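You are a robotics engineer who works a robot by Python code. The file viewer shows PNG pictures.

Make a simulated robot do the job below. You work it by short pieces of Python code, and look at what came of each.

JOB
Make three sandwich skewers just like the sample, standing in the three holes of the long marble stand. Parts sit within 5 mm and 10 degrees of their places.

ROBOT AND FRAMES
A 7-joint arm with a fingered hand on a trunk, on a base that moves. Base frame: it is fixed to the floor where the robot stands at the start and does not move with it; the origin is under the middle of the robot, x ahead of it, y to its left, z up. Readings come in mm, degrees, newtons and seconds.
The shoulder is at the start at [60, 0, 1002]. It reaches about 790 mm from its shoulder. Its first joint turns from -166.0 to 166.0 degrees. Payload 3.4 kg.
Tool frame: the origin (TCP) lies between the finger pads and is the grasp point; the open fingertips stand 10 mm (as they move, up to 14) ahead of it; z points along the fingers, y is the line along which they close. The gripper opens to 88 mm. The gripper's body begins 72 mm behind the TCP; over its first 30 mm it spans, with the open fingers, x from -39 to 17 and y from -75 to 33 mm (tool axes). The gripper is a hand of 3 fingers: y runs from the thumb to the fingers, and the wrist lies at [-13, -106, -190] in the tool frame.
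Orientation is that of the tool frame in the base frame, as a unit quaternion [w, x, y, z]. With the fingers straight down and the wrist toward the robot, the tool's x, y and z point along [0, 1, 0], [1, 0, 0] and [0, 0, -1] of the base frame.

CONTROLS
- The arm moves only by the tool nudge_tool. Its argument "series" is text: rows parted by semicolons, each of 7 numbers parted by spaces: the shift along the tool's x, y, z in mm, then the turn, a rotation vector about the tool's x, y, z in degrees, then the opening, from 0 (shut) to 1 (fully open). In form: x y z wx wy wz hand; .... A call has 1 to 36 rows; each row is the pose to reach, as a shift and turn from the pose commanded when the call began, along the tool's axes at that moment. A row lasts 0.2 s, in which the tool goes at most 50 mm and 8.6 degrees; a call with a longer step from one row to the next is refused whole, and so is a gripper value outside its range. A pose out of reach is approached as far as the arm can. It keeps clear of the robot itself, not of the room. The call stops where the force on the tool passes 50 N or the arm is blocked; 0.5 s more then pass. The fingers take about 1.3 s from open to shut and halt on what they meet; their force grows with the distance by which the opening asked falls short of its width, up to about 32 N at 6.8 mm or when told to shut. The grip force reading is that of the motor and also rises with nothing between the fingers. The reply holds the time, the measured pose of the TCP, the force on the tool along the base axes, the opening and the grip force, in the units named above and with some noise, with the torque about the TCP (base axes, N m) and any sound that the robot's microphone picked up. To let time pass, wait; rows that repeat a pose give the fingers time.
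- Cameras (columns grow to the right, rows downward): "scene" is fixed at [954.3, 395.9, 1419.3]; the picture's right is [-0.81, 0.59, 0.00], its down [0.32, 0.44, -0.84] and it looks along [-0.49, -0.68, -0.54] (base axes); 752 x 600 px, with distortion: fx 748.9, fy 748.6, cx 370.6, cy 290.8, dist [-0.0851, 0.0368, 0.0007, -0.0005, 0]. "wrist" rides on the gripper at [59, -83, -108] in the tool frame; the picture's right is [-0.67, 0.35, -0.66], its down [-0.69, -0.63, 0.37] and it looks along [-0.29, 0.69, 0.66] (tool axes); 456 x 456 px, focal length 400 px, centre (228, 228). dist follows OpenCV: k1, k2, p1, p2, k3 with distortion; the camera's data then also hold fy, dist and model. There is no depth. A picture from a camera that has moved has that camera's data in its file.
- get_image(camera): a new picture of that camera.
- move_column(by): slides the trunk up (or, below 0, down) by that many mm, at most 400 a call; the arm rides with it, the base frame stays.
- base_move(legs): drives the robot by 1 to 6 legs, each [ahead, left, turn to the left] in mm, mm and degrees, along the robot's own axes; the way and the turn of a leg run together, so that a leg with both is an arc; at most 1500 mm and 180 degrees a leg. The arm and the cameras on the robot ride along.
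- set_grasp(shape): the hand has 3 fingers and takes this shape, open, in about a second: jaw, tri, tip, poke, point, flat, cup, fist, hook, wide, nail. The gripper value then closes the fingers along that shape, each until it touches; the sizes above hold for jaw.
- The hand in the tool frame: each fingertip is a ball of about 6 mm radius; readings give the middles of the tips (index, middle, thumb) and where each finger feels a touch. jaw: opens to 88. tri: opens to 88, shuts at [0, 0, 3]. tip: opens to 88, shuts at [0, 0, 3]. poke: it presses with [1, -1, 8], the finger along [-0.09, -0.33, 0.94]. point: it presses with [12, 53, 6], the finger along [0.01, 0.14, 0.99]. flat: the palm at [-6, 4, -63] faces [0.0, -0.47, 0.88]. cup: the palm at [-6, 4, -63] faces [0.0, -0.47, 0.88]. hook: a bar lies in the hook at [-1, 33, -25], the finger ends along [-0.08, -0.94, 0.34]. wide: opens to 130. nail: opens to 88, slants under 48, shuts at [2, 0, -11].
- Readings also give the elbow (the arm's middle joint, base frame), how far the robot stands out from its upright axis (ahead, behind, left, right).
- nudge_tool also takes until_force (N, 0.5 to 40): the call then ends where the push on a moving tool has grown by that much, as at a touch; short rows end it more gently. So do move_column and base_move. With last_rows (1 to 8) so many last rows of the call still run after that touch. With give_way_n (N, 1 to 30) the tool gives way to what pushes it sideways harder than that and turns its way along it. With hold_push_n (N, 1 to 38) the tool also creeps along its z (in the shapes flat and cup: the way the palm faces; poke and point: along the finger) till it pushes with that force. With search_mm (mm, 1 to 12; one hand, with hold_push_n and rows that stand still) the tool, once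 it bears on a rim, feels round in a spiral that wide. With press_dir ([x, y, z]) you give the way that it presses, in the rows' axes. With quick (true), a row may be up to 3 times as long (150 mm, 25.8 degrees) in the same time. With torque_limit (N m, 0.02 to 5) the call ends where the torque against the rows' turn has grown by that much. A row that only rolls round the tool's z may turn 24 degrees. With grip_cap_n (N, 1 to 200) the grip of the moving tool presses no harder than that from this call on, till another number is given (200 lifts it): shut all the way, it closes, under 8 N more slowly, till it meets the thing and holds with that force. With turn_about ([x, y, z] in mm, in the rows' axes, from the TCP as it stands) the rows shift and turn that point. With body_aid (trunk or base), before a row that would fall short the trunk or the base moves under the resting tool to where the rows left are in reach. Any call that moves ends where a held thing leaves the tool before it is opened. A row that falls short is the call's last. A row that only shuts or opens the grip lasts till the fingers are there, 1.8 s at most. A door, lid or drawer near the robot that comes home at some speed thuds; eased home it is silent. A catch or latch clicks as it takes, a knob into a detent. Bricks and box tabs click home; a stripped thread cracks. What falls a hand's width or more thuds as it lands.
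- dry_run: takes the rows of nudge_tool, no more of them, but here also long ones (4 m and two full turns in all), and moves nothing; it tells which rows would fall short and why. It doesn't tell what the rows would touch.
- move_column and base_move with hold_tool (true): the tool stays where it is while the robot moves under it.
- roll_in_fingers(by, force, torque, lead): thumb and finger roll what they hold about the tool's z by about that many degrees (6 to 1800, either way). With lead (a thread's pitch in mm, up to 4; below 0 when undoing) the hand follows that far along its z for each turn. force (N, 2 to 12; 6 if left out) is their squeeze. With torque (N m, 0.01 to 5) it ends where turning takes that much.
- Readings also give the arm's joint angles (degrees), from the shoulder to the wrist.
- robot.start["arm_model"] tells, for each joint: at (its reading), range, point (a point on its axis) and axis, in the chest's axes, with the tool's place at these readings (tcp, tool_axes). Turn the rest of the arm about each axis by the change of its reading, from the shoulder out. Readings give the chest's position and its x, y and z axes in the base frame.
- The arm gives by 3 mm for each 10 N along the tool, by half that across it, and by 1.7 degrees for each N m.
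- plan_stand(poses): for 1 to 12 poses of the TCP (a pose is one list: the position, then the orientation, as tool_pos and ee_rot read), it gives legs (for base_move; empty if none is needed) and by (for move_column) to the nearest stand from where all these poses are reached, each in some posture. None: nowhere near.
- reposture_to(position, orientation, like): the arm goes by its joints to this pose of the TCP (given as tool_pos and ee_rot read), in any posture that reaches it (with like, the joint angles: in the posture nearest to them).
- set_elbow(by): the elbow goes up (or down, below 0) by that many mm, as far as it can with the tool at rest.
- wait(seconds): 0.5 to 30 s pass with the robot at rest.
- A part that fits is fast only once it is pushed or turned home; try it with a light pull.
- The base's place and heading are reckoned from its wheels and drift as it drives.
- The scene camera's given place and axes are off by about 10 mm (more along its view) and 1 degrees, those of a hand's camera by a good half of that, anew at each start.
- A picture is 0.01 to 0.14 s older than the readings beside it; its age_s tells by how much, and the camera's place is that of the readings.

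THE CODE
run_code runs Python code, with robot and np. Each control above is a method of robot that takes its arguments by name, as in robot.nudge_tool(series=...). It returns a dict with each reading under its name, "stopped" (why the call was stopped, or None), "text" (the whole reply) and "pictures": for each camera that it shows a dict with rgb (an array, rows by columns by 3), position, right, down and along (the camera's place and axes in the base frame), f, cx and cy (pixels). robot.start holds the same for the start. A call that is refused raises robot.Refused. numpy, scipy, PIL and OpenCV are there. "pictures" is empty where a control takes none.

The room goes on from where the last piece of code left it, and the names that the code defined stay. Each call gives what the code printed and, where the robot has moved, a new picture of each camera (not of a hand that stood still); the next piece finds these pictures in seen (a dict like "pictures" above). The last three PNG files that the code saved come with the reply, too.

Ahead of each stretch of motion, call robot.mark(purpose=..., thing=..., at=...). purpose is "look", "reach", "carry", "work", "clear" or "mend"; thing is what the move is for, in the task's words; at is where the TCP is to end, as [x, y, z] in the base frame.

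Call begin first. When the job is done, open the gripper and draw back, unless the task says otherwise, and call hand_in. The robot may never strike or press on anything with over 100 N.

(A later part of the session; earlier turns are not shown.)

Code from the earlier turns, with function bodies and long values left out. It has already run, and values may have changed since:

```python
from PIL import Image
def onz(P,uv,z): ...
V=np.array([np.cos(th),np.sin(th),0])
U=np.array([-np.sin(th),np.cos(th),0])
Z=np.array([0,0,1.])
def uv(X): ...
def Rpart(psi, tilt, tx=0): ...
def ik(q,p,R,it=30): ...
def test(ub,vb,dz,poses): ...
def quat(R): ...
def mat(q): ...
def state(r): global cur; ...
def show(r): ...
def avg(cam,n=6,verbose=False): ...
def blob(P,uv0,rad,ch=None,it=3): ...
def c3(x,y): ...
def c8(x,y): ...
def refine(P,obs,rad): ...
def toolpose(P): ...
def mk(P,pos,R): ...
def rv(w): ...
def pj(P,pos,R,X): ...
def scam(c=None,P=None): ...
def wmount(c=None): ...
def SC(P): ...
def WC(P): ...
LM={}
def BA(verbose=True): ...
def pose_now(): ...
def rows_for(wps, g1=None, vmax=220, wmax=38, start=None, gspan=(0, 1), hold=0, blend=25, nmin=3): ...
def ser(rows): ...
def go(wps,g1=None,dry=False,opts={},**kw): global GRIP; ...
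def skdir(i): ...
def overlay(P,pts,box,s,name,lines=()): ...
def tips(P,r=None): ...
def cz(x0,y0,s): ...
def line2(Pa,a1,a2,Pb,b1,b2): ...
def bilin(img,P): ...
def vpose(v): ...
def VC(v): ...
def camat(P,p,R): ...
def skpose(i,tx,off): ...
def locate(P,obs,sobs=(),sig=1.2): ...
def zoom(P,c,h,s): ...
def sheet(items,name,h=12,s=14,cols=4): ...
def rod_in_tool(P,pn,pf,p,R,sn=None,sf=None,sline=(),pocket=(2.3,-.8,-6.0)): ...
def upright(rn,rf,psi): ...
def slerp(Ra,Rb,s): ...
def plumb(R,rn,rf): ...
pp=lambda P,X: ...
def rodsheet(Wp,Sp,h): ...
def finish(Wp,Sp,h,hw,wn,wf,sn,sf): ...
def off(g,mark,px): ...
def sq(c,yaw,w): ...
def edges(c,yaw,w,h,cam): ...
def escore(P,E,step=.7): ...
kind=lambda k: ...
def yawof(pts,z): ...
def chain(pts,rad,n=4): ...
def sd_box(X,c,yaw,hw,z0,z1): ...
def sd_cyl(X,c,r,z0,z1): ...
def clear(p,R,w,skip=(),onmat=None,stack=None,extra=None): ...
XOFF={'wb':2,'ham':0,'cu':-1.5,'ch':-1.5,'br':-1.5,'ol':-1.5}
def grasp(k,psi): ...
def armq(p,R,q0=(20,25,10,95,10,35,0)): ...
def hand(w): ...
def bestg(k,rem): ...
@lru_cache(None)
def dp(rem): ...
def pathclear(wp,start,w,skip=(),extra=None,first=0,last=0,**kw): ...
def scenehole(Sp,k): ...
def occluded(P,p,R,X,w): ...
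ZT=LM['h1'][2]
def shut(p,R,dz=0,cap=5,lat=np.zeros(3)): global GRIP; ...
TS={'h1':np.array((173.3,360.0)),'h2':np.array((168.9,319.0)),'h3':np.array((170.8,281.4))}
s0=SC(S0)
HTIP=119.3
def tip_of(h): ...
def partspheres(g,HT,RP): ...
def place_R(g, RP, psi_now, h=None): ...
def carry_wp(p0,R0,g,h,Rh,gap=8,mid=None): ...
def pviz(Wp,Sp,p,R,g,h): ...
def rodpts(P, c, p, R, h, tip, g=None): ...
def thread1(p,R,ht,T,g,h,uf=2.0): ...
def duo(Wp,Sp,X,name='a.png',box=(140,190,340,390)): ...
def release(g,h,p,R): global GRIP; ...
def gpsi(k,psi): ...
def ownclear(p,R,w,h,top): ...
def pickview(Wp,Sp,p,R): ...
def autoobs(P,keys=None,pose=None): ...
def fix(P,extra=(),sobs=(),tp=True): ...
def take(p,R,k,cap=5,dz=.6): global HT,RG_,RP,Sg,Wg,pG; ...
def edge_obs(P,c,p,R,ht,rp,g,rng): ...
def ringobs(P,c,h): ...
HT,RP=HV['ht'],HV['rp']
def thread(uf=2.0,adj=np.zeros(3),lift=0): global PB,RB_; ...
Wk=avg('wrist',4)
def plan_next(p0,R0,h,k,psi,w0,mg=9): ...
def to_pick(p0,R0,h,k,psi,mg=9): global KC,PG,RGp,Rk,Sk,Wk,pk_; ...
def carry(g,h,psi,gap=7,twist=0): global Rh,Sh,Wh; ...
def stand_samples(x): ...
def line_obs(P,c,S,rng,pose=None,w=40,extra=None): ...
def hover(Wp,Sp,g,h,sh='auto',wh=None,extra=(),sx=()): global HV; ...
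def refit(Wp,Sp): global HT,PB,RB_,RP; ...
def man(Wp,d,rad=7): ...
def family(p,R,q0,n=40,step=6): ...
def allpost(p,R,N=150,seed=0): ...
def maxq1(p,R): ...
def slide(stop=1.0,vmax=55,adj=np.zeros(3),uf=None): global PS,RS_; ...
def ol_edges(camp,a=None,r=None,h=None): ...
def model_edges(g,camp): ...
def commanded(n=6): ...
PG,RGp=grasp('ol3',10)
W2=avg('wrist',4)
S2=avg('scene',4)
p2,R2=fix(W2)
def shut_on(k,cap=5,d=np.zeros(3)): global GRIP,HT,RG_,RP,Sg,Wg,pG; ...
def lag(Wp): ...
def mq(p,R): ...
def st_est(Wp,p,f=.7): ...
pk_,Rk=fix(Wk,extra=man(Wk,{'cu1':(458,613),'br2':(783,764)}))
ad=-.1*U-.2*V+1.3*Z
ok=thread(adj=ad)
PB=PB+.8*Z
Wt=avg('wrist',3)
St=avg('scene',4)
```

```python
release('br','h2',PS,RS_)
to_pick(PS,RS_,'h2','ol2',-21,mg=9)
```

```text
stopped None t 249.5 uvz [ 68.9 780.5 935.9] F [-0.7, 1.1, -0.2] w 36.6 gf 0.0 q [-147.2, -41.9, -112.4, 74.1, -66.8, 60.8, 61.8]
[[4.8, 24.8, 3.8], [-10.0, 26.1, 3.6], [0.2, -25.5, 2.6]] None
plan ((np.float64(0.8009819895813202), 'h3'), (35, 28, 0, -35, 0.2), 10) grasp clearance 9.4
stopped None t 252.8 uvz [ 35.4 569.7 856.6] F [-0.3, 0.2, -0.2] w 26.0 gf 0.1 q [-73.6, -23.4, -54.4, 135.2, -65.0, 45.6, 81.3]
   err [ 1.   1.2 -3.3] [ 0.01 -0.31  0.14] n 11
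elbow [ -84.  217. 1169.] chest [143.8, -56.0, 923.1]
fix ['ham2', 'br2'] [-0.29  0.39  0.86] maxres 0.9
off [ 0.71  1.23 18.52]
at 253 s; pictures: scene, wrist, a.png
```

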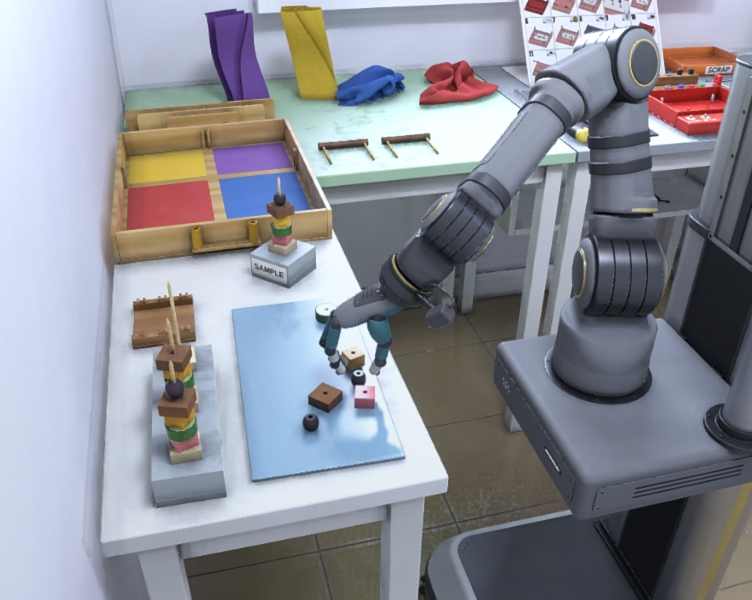

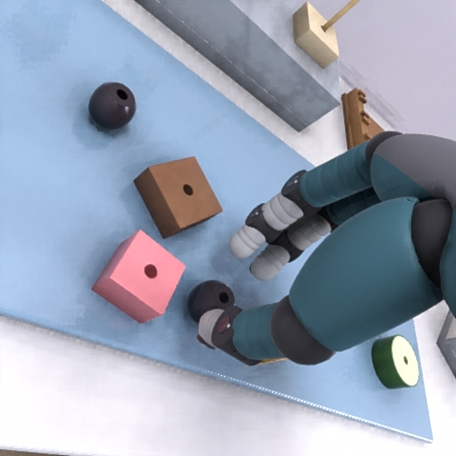

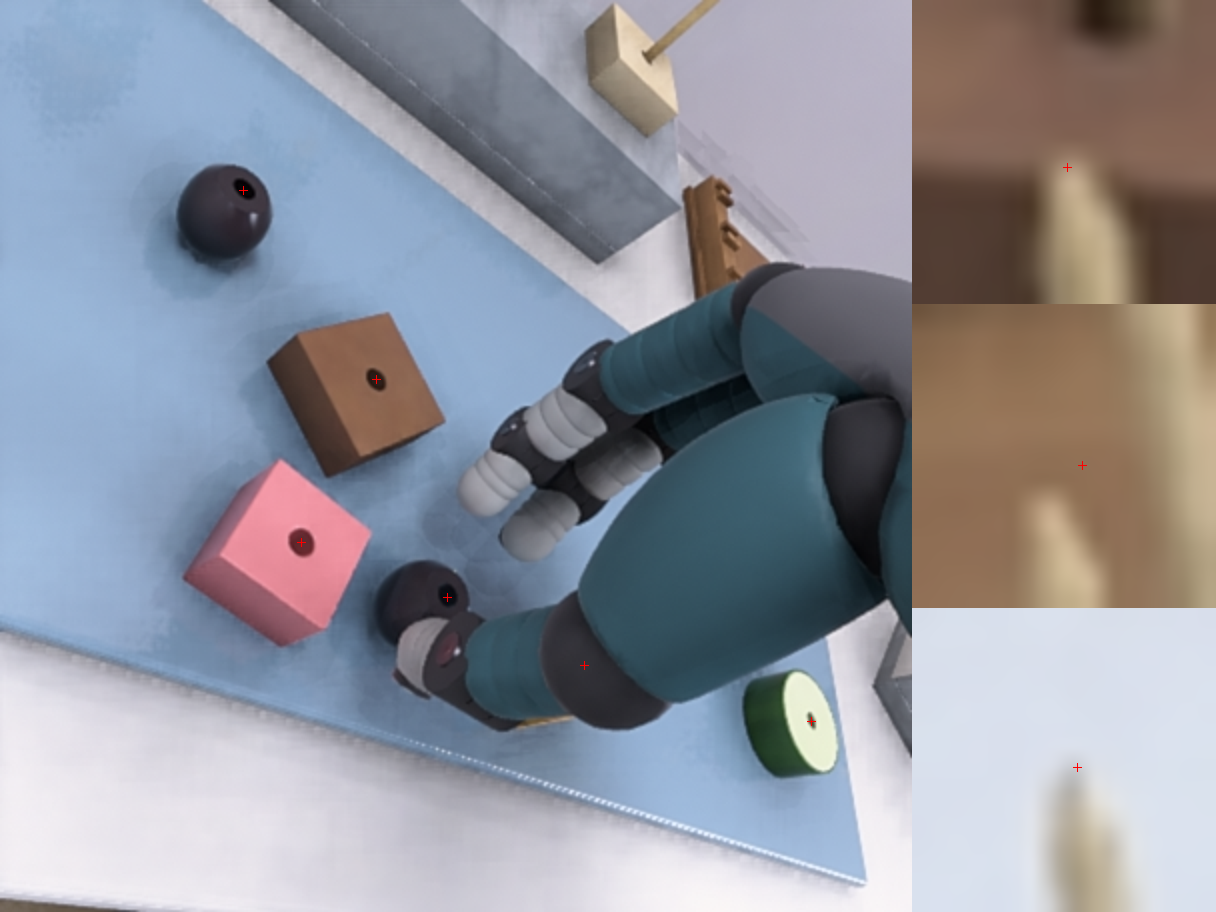

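```python
TS['h2']=np.array([166.5,318.0]); print(uv(tip_of('h2')-LM['h2']))
def ol_down(k,psi):
    global PG,RGp,W2,S2,p2,R2
    c=camat(Wk,pk_,Rk); wh=blob(Wk,pp(c,LM[k]),8,it=6); new=onz(c,wh,LM[k][2]); print('olive shift',uv(new-LM[k]))
    if np.linalg.norm(new-LM[k])<2: LM[k]=(new*.7+LM[k]*.3)
    XOFF['ol']=-1.8; PG,RGp=grasp(k,psi); st=st_est(Wk,pk_); mid=PG.copy(); mid[2]=st[2]-7
    r=go([(mid,RGp),(PG,RGp)],start=(st,Rk),vmax=40,blend=3,hold=1); print(r['fingertips'],r.get('touch'))
    W2=avg('wrist',4); S2=avg('scene',4); p2,R2=fix(W2); c=camat(W2,p2,R2); top=onz(c,blob(W2,pp(c,LM[k]),8,it=6),LM[k][2])
    print('actual',uv(p2-PG),'olive centre in tool',R2.T@(top-9*Z-p2))
    pts=[top+e[0] for e in ol_edges(c['position']-top)]+[top]
    a_=overlay(c,pts,(180,220,310,350),6,None); q=pp(s0,top); b_=overlay(SC(S2),[top],(int(q[0])-30,int(q[1])-30,int(q[0])+30,int(q[1])+30),13,None); Image.fromarray(np.hstack([a_,b_])).save('a.png')
ol_down('ol2',-21)
```

```text
[  0.67   2.72 119.3 ]
olive shift [0.05 0.47 0.  ]
lag [ 0.59 -0.4  -0.31]
stopped None t 254.1 uvz [ 33.8 569.4 837.5] F [-0.4, -0.7, 1.3] w 26.0 gf 0.0 q [-75.5, -20.5, -58.2, 136.8, -66.8, 41.5, 84.0]
   err [-0.4 -1.  -1.3] [ 0.35 -0.05  0.07] n 6
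[[4.7, 20.3, 3.6], [-8.3, 18.7, 4.4], [-0.1, -20.9, 2.2]] None
fix ['ham2', 'br2'] [-0.09  1.1   0.66] maxres 1.0
actual [-0.69  0.47 -0.72] olive centre in tool [-1.28 -0.68  2.25]
at 254 s; pictures: scene, wrist, a.png
```

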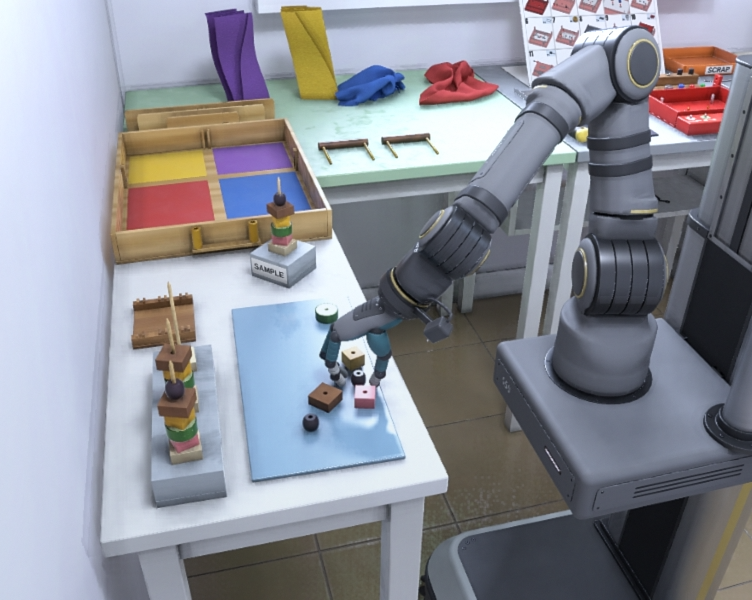

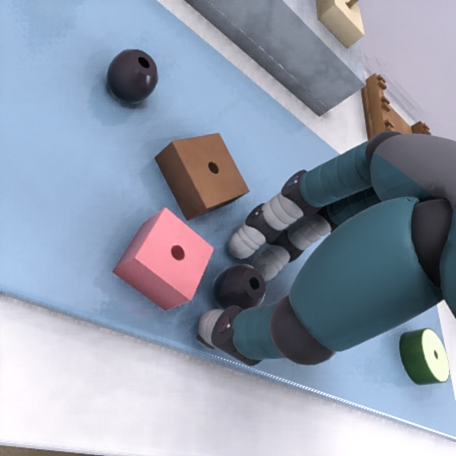

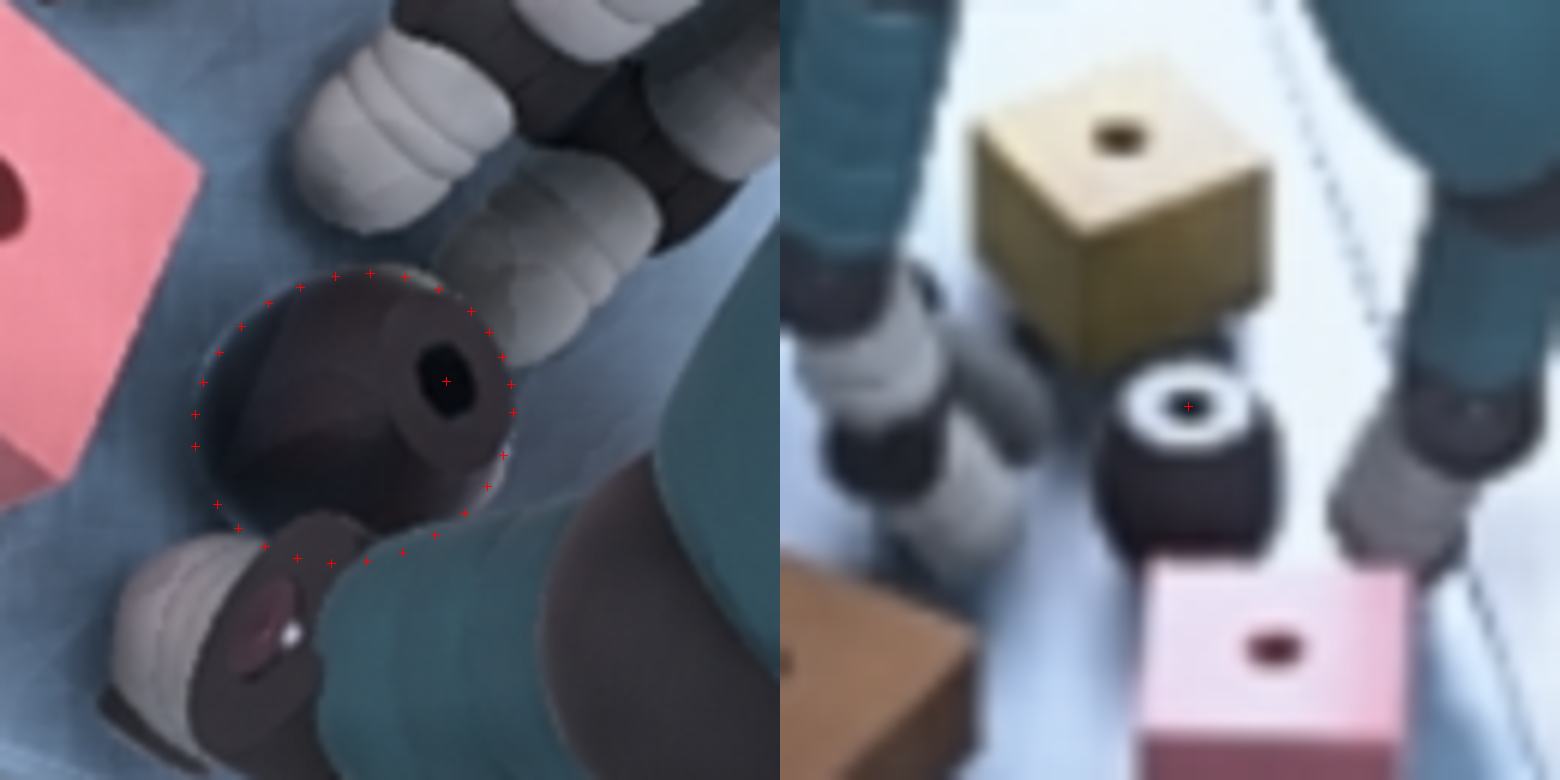

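```python
shut_on('ol2')
```

```text
stopped None t 255.3 uvz [ 33.8 569.3 837.4] F [-0.4, 0.3, -0.3] w 11.3 gf 5.2 q [-75.5, -20.5, -58.2, 136.8, -66.8, 41.5, 84.0]
[[4.7, 10.0, 3.1], [-10.1, 10.9, 2.3], [-0.2, -13.6, 1.6]] [[2.9, 7.6, 2.5], [-6.4, 6.9, 3.2], [-2.1, -9.1, 2.6]]
fix ['ham2', 'br2'] [-0.13  1.2   0.55] maxres 1.2
off [-0.77  0.46 -0.89] part moved [-1.59  0.1   0.  ] HT [-2.66 -0.07 -6.93]
at 255 s; pictures: scene, wrist, a.png
```

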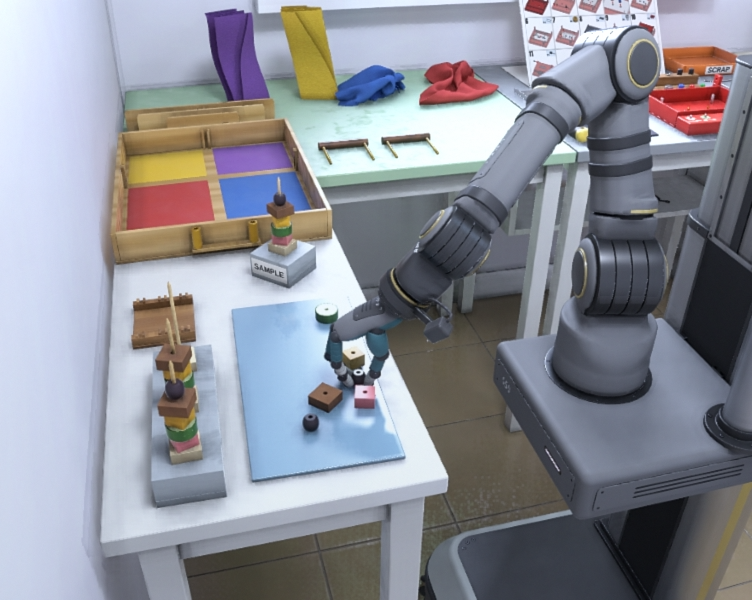

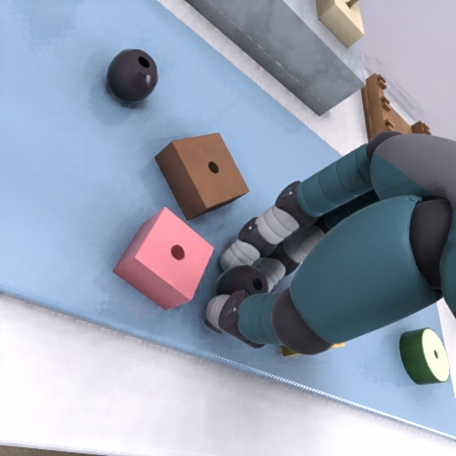

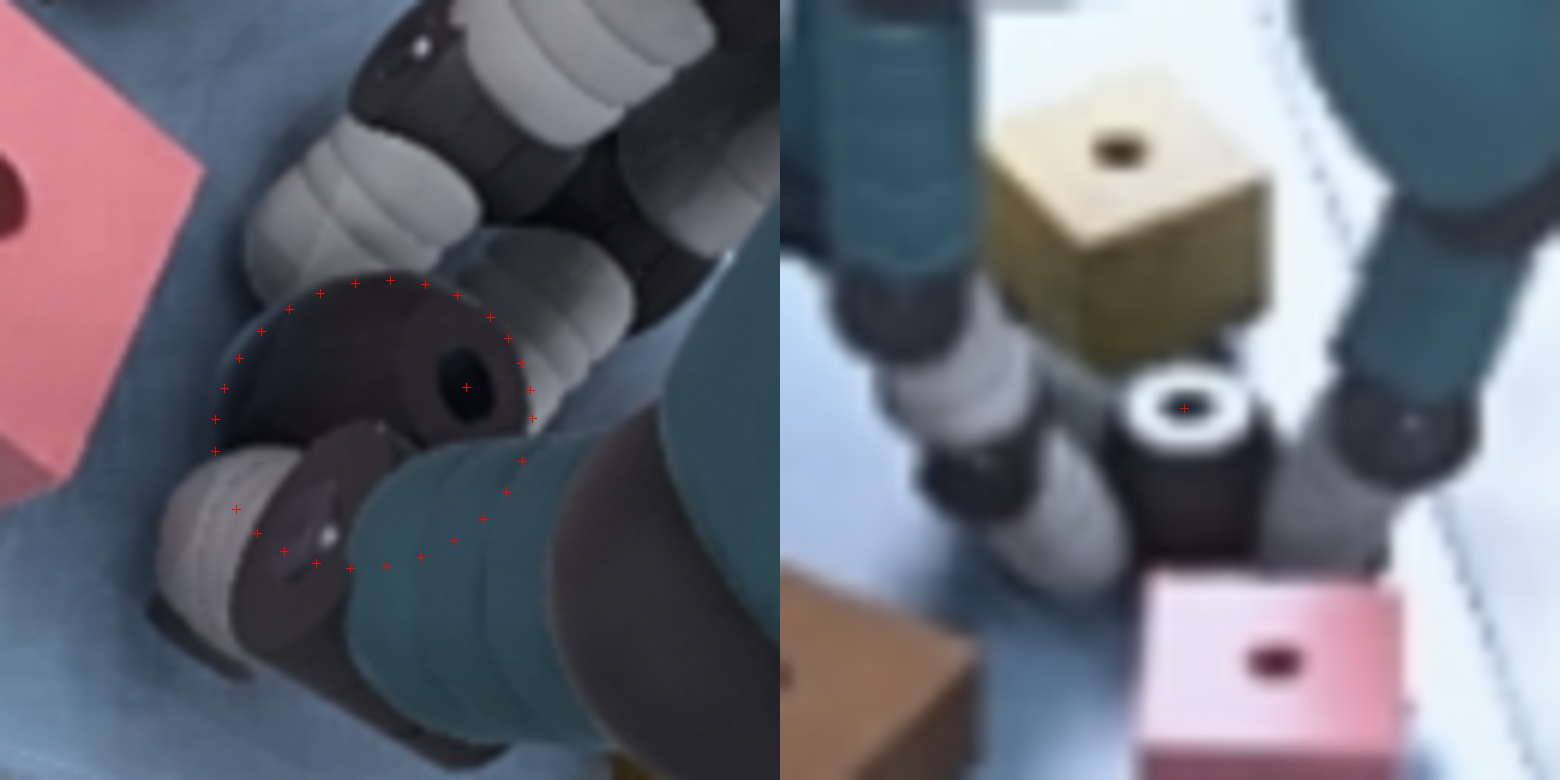

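```python
carry('ol','h2',-5,gap=8); lag(Wh)
```

```text
[(10.6, 'ham2'), (16.4, 'ham2'), (39.3, 'ham2'), (67.2, 'br2'), (92.6, 'h2'), (82.2, 'h2'), (57.2, 'h2'), (28.6, 'h2'), (13.8, 'h2'), (7.7, 'h2'), (6.3, 'h2')]
stopped None t 258.1 uvz [ 70.  780.  997.8] F [-0.9, 0.4, -0.1] w 10.2 gf 4.4 q [-153.8, -42.0, -113.0, 57.7, -58.9, 69.0, 34.1]
   err [ 0.9  0.2 -1.8] [-0.44  0.17 -0.5 ] n 12
[[5.7, 9.2, 3.1], [-8.6, 11.5, 3.2], [-0.6, -13.9, 3.2]] [[3.0, 5.8, 2.6], [-6.9, 7.3, 2.4], [-0.9, -10.3, 3.8]] chest [144.2, -56.1, 923.2]
rods {'h1': (2, False), 'h2': (2, False), 'h3': (8, True)} lm 0 stand 7 edges 15 20 scene hole True n>2sig 0 dpose [-0.16 -0.81  1.41] dHT [-0.22  0.13 -0.01] dR [-1.64  2.94 -0.01]
bottom hole - tip [1.38 0.02 7.72] sd [0.41 0.34 0.43] lean [0.63 2.71] dtip [-0.04 -0.   -0.01] tilt [-2.35 -1.86] yaw 15.5
readings - cmd [-0.64  0.98 -1.97] [-0.61  0.96 -1.79] vision - cmd [-0.78  0.16 -0.47]
at 258 s; pictures: scene, wrist, a.png
```

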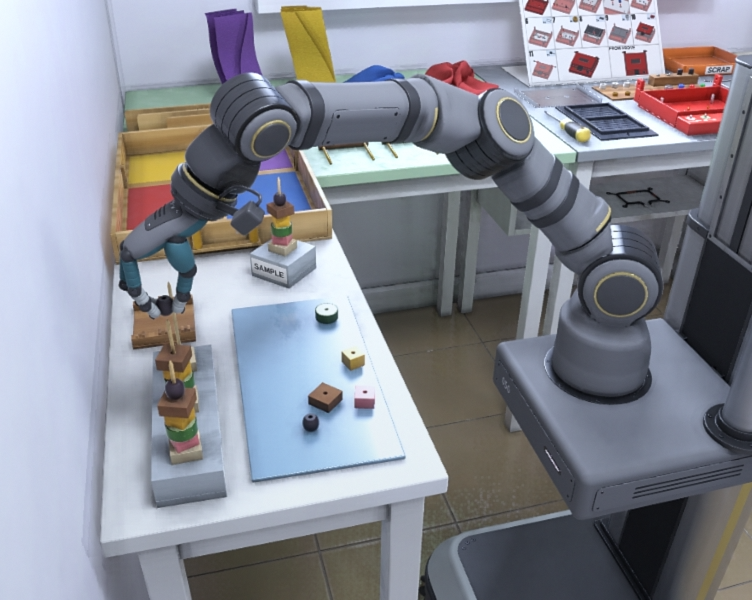

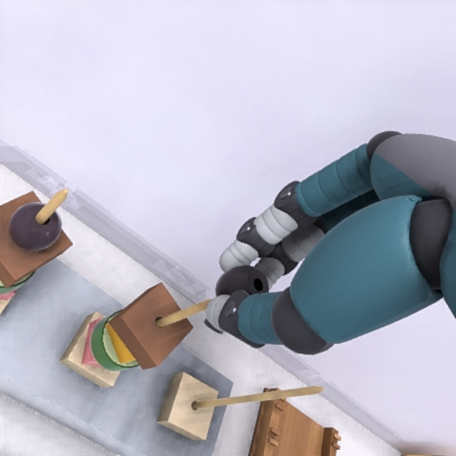

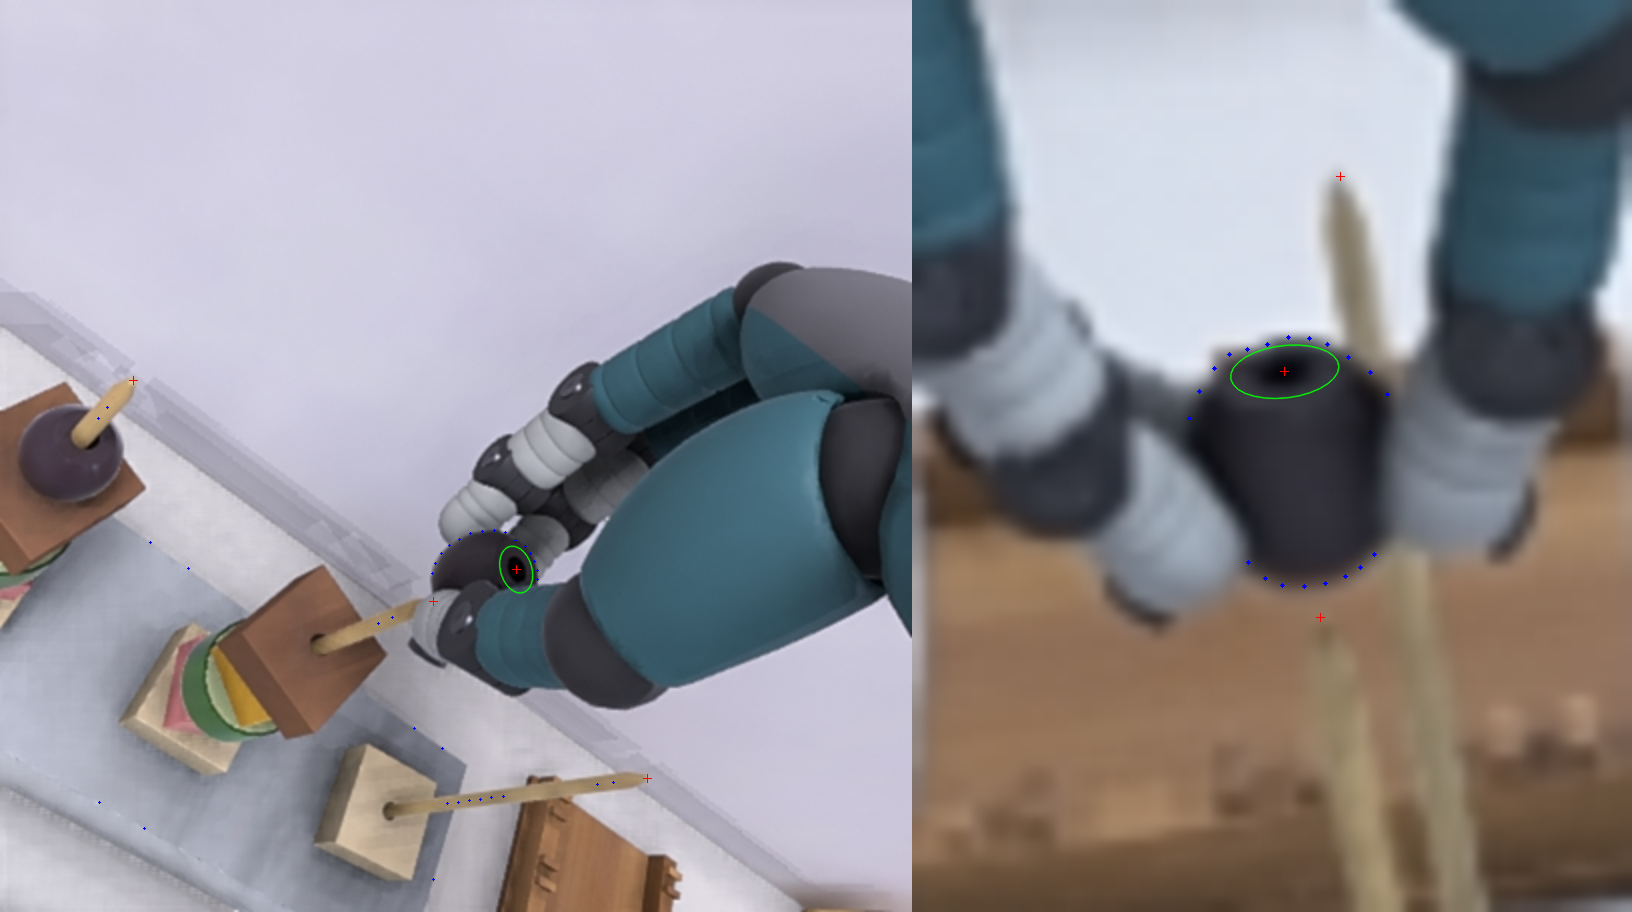

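```python
cen=HV['ht']-HV['rp']@Z*9; HV['rp']=slerp(RP,HV['rp'],.45); HV['ht']=cen+HV['rp']@Z*9
print(uv(HV['p']+HV['R']@(HV['ht']-HV['rp']@Z*18)-HV['T']))
ad=-.3*U+.5*V-1.0*Z; ok=thread(uf=1.7,adj=ad); print(ok); PB=PB-ad
Wt=avg('wrist',3);St=avg('scene',4);duo(Wt,St,PB)
```

```text
[ 1.14 -0.14  7.71]
stopped None t 260.4 uvz [ 68.1 780.4 966.3] F [0.4, -0.1, 0.3] w 10.2 gf 4.5 q [-150.4, -42.4, -113.1, 64.9, -59.7, 63.8, 36.8]
   err [-0.5  1.6  1. ] [0.08 0.13 0.47] n 10
[[5.7, 9.2, 3.1], [-8.6, 11.5, 3.2], [-0.6, -13.9, 3.2]] [[3.1, 5.7, 3.0], [-7.1, 6.8, 3.6], [-0.9, -10.0, 2.4]]
True
at 260 s; pictures: scene, wrist, a.png
```

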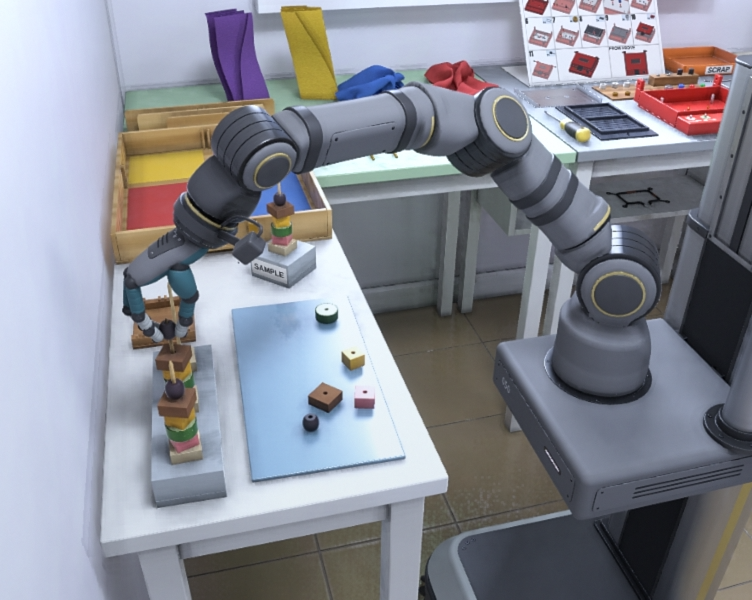

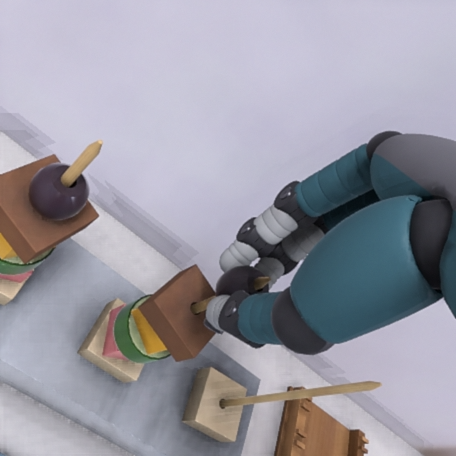

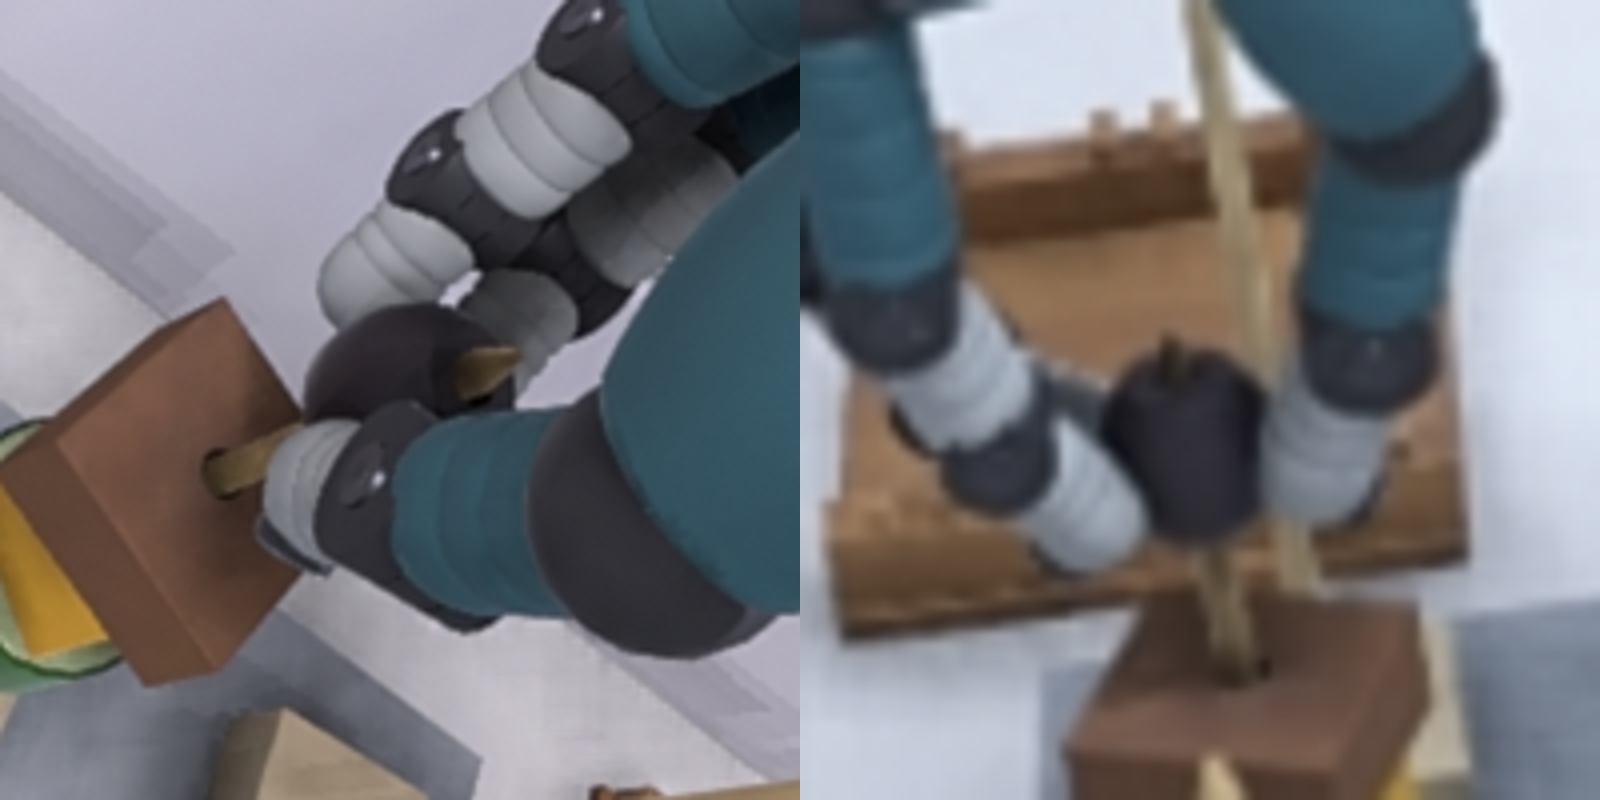

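```python
q=pp(s0,PB); tp=np.array([int(q[0])-40+36.85-.5,int(q[1])-45+33.3-.5]); print(tp,uv(onz(s0,tp,ZT+HTIP)-LM['h2']))
TS['h2']=tp; refit(Wt,St); print('olive top - axis',uv(PB+RB_@HV['ht']-LM['h2']))
```

```text
[165.35 317.8 ] [  0.04   3.89 119.3 ]
rods {'h1': (2, False), 'h2': (0, False), 'h3': (10, True)} lm 0 stand 7 edges 13 20 scene hole False n>2sig 0 dpose [-0.18 -0.22  1.21] dHT [ 0.07 -0.11 -0.11] dR [-0.13 -0.15  0.  ]
bottom hole - tip [ -0.3   -0.11 -23.77] sd [9.04 3.08 0.56] lean [0.04 3.89] dtip [-0.  0.  0.] tilt [-0.78 -0.77] yaw 16.0
refit - aim [-0.76  1.59  1.24]
olive top - axis [ -0.51   3.53 113.53]
at 260 s; pictures: a.png
```

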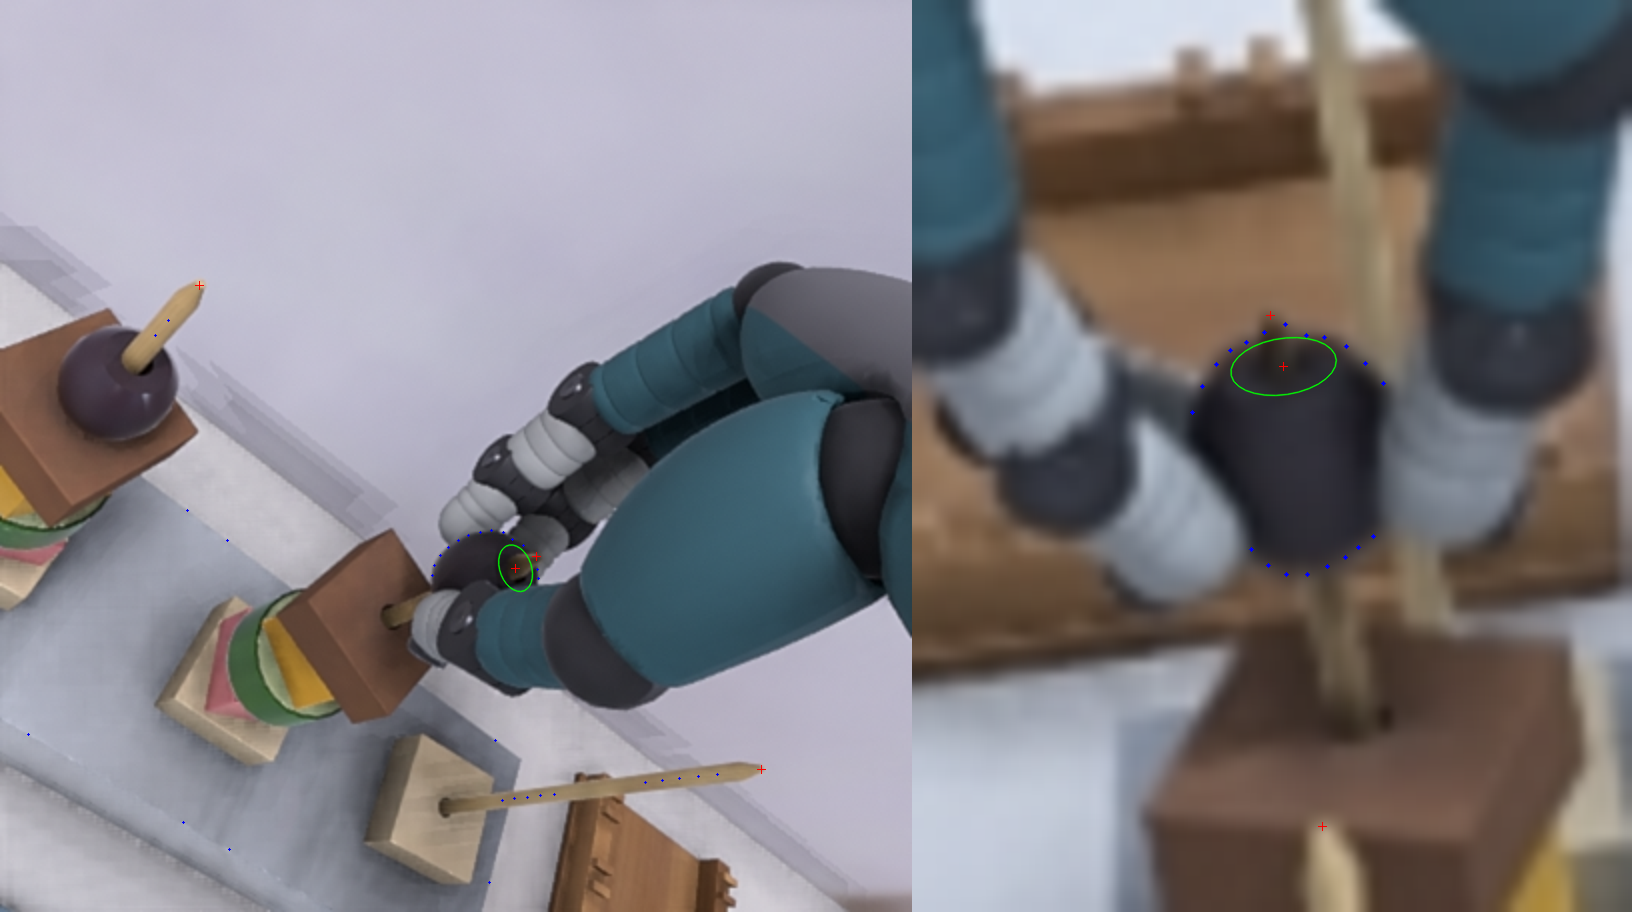

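```python
slide(stop=.4,adj=-.4*V,vmax=35)
Wt=avg('wrist',3);St=avg('scene',6);duo(Wt,St,PS); print(pp(s0,PS),pp(s0,LM['h2']+HTIP*Z))
```

```text
clear (np.float64(43.9), 'h1') own 7.1 low 0.6
stopped None t 262.0 uvz [ 68.7 776.1 945.9] F [0.4, -1.1, 0.6] w 10.2 gf 5.2 q [-148.2, -41.8, -113.2, 70.1, -60.4, 60.5, 39.6]
   err [ 0.9  0.1 -3.3] [-0.06  0.06  0.44] n 6
[[4.7, 9.7, 4.0], [-8.6, 11.5, 3.2], [-0.6, -13.9, 3.2]] [[3.1, 7.9, 3.4], [-8.0, 6.7, 2.8], [-0.5, -8.8, 2.3]]
[173.94 343.28] [169.15 317.32]
at 262 s; pictures: scene, wrist, a.png
```

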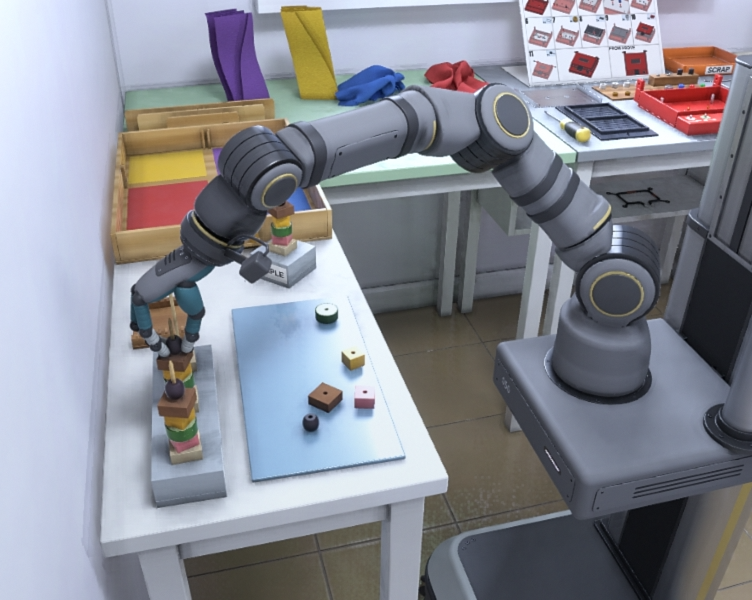

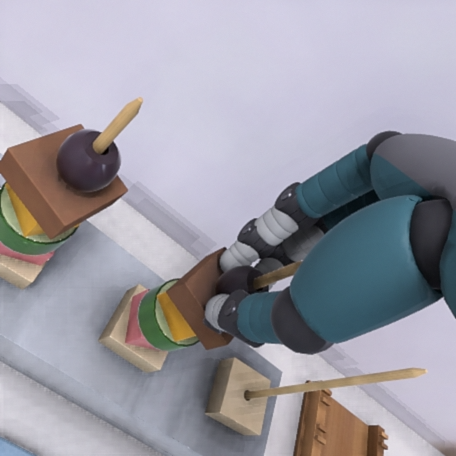

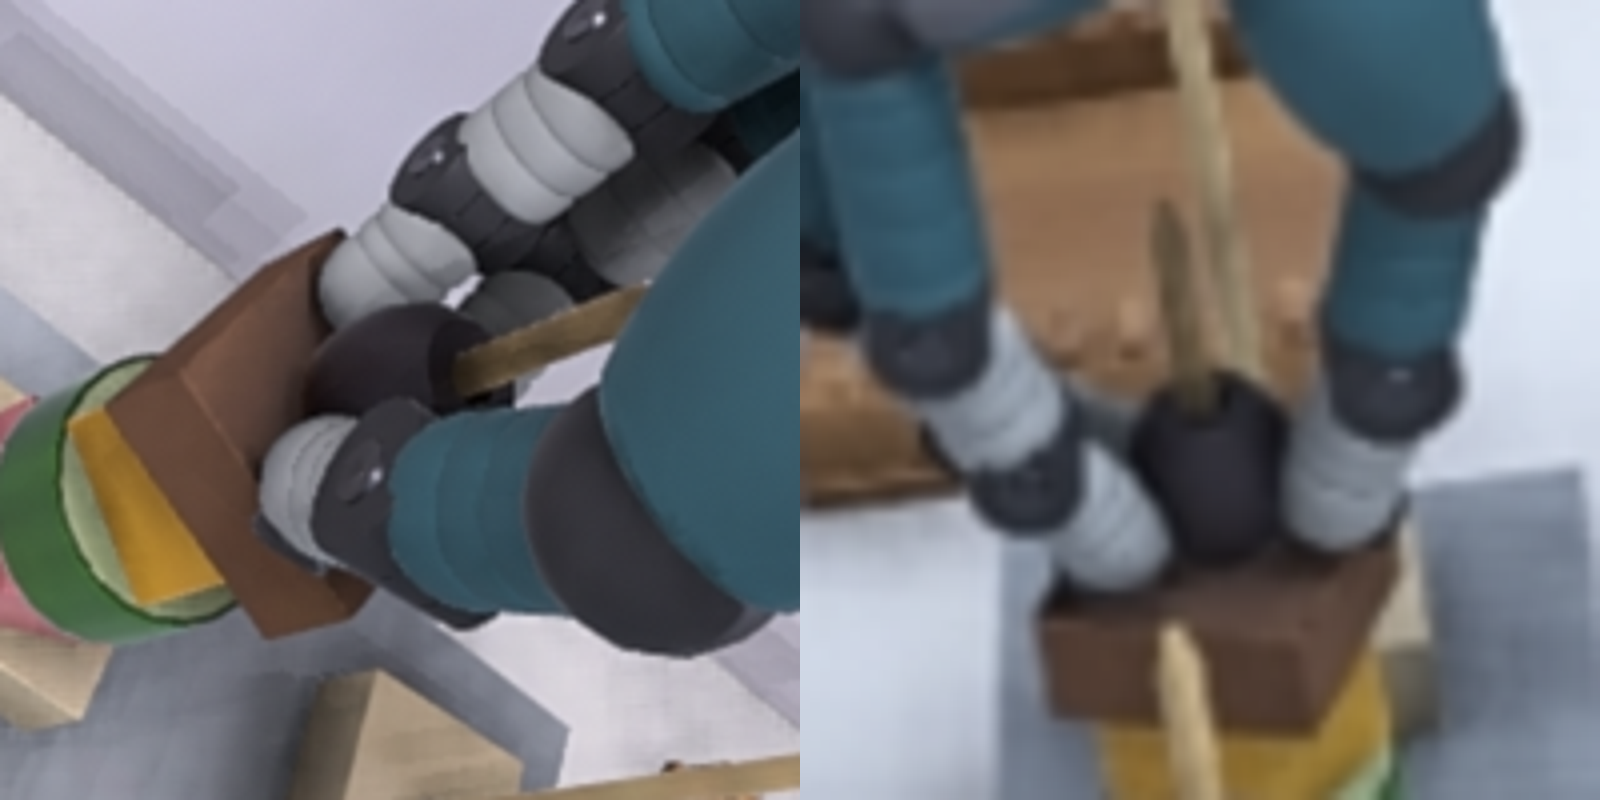

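```python
TS['h2']=np.array([169.05,317.5])
for psi in(-104,-14,76): print(psi,[clear(*grasp('ham2',gpsi('ham2',psi)),w,skip=('ham2',)) for w in(30,33)])
print(uv(LM['ham2']),uv(LM['br2']),uv(LM['ch2']))
R=Rpart(17.3,20); st={'h1':94,'h2':94,'h3':14}
print([clear(LM['h3']+(28+dz)*Z,R,33,skip=('h3','stand'),stack=st) for dz in(0,20,50,80,110)])
R=Rpart(-72.7,20)
print([clear(LM['h3']+(28+dz)*Z,R,33,skip=('h3','stand'),stack=st) for dz in(0,20,50,80,110)])
```

```text
-104 [(np.float64(21.7), 'br2'), (np.float64(22.6), 'br2')]
-14 [(np.float64(-2.0), 'br2'), (np.float64(-2.5), 'br2')]
76 [(np.float64(22.3), 'br2'), (np.float64(23.1), 'br2')]
[ 66.66 568.52 842.93] [ 56.12 614.37 840.94] [ -8.95 566.45 844.9 ]
[(np.float64(37.7), 'h2'), (np.float64(37.7), 'h2'), (np.float64(37.7), 'h2'), (np.float64(39.6), 'h2'), (np.float64(47.5), 'wall')]
[(np.float64(19.0), 'h2'), (np.float64(19.0), 'h2'), (np.float64(19.6), 'h2'), (np.float64(26.0), 'h2'), (np.float64(43.3), 'h2')]
at 262 s; pictures: none, as the robot has not moved
```

```python
release('ol','h2',PS,RS_)
to_pick(PS,RS_,'h2','ham2',76)
```

```text
stopped None t 263.5 uvz [ 68.7 776.  945.7] F [-0.8, -0.2, 0.0] w 24.4 gf 0.1 q [-148.2, -41.8, -113.2, 70.1, -60.4, 60.5, 39.5]
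[[5.2, 20.6, 4.3], [-10.0, 20.4, 2.3], [0.5, -21.0, 3.1]] None
plan ((np.float64(0.6165751035308897), 'h2'), (55, 24, 0, -35, 0.4), 15) grasp clearance 23.1
stopped None t 267.2 uvz [ 68.3 568.8 855.7] F [0.3, 0.4, -0.4] w 30.3 gf 0.1 q [-113.1, -67.9, -86.9, 100.3, -29.0, 73.4, -40.9]
   err [ 2.3 -0.9 -2.4] [-0.23 -0.11  0.28] n 16
elbow [-203.  343. 1020.] chest [144.2, -55.7, 922.9]
fix [] [0. 0. 0.] maxres 0.0
off [ 2.11 -0.81 16.12]
at 267 s; pictures: scene, wrist, a.png
```

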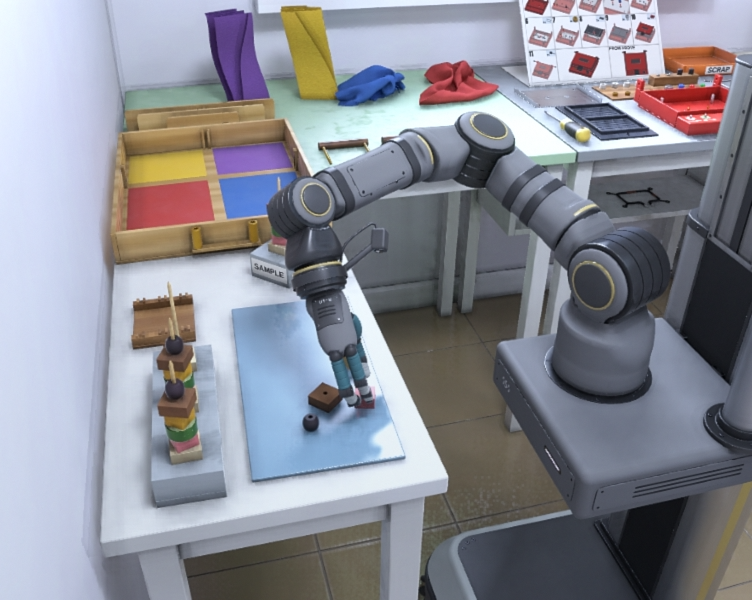

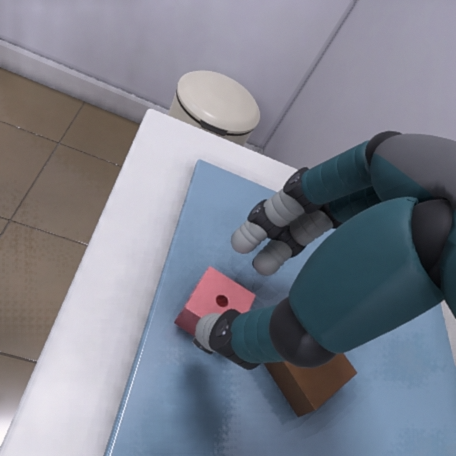

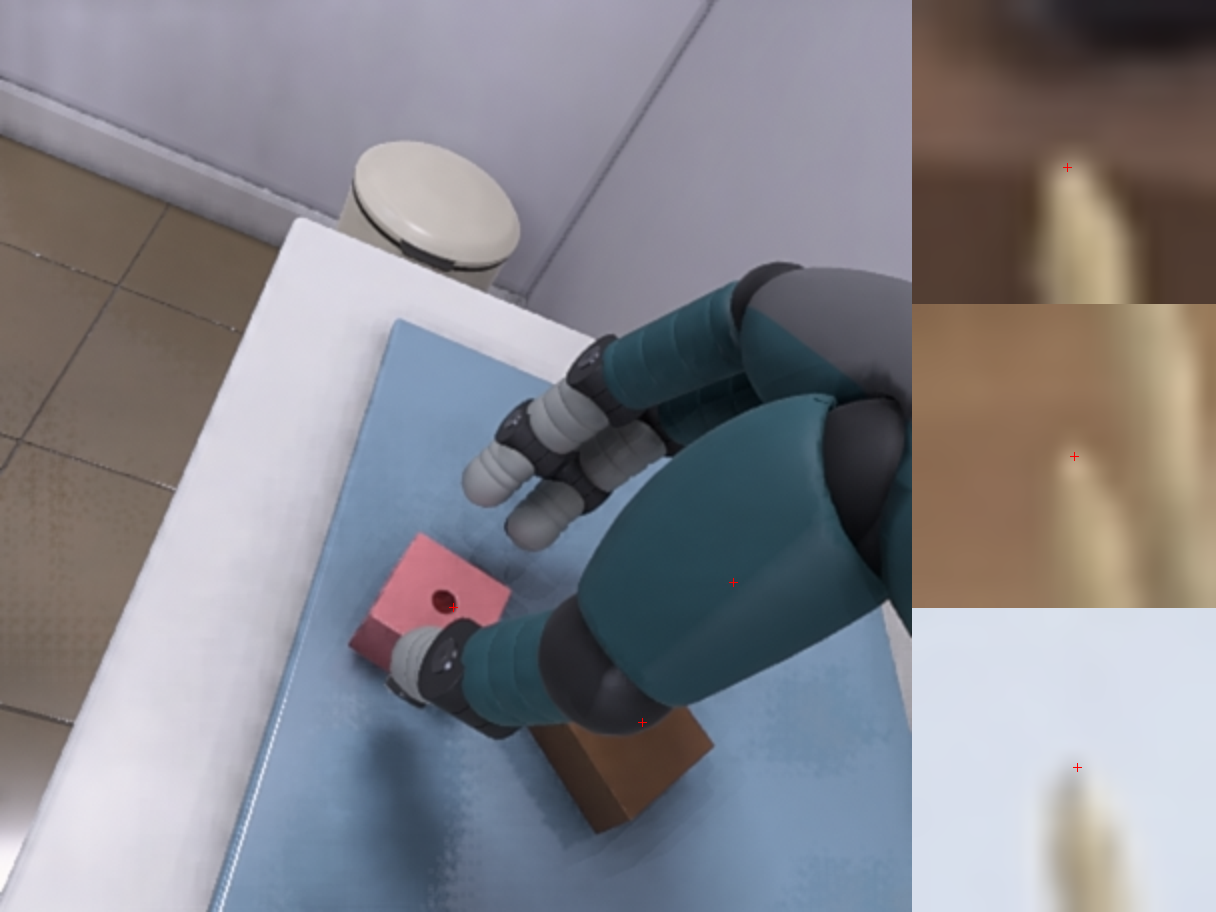

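```python
pk_,Rk=fix(Wk,extra=man(Wk,{'ham2':(443,601)})); print(uv(pk_-PG))
take(st_est(Wk,pk_),Rk,'ham2',dz=1.4)
```

```text
ham2 [221.25 300.25] [221.61 300.49]
fix [] [-0.55  2.02  0.14] maxres 1.7
[ 1.56  1.21 16.27]
lag [ 1.73  0.09 -0.86]
stopped None t 269.7 uvz [ 66.6 567.4 840.2] F [0.1, -0.1, -0.1] w 18.4 gf 4.9 q [-113.1, -69.1, -88.7, 101.0, -29.9, 72.4, -41.8]
[[6.4, 15.2, 3.7], [-10.4, 16.8, 2.8], [-0.3, -17.4, 3.2]] [[6.2, 11.2, 4.7], [-10.0, 11.2, 2.9], [-0.2, -13.2, 2.6]]
fix [] [0.32 1.03 0.5 ] maxres 1.2
off [ 0.22 -0.14  1.43] part moved [-0.64 -1.21  0.  ] HT [ 2.25 -1.1  -0.72]
at 270 s; pictures: scene, wrist, a.png
```

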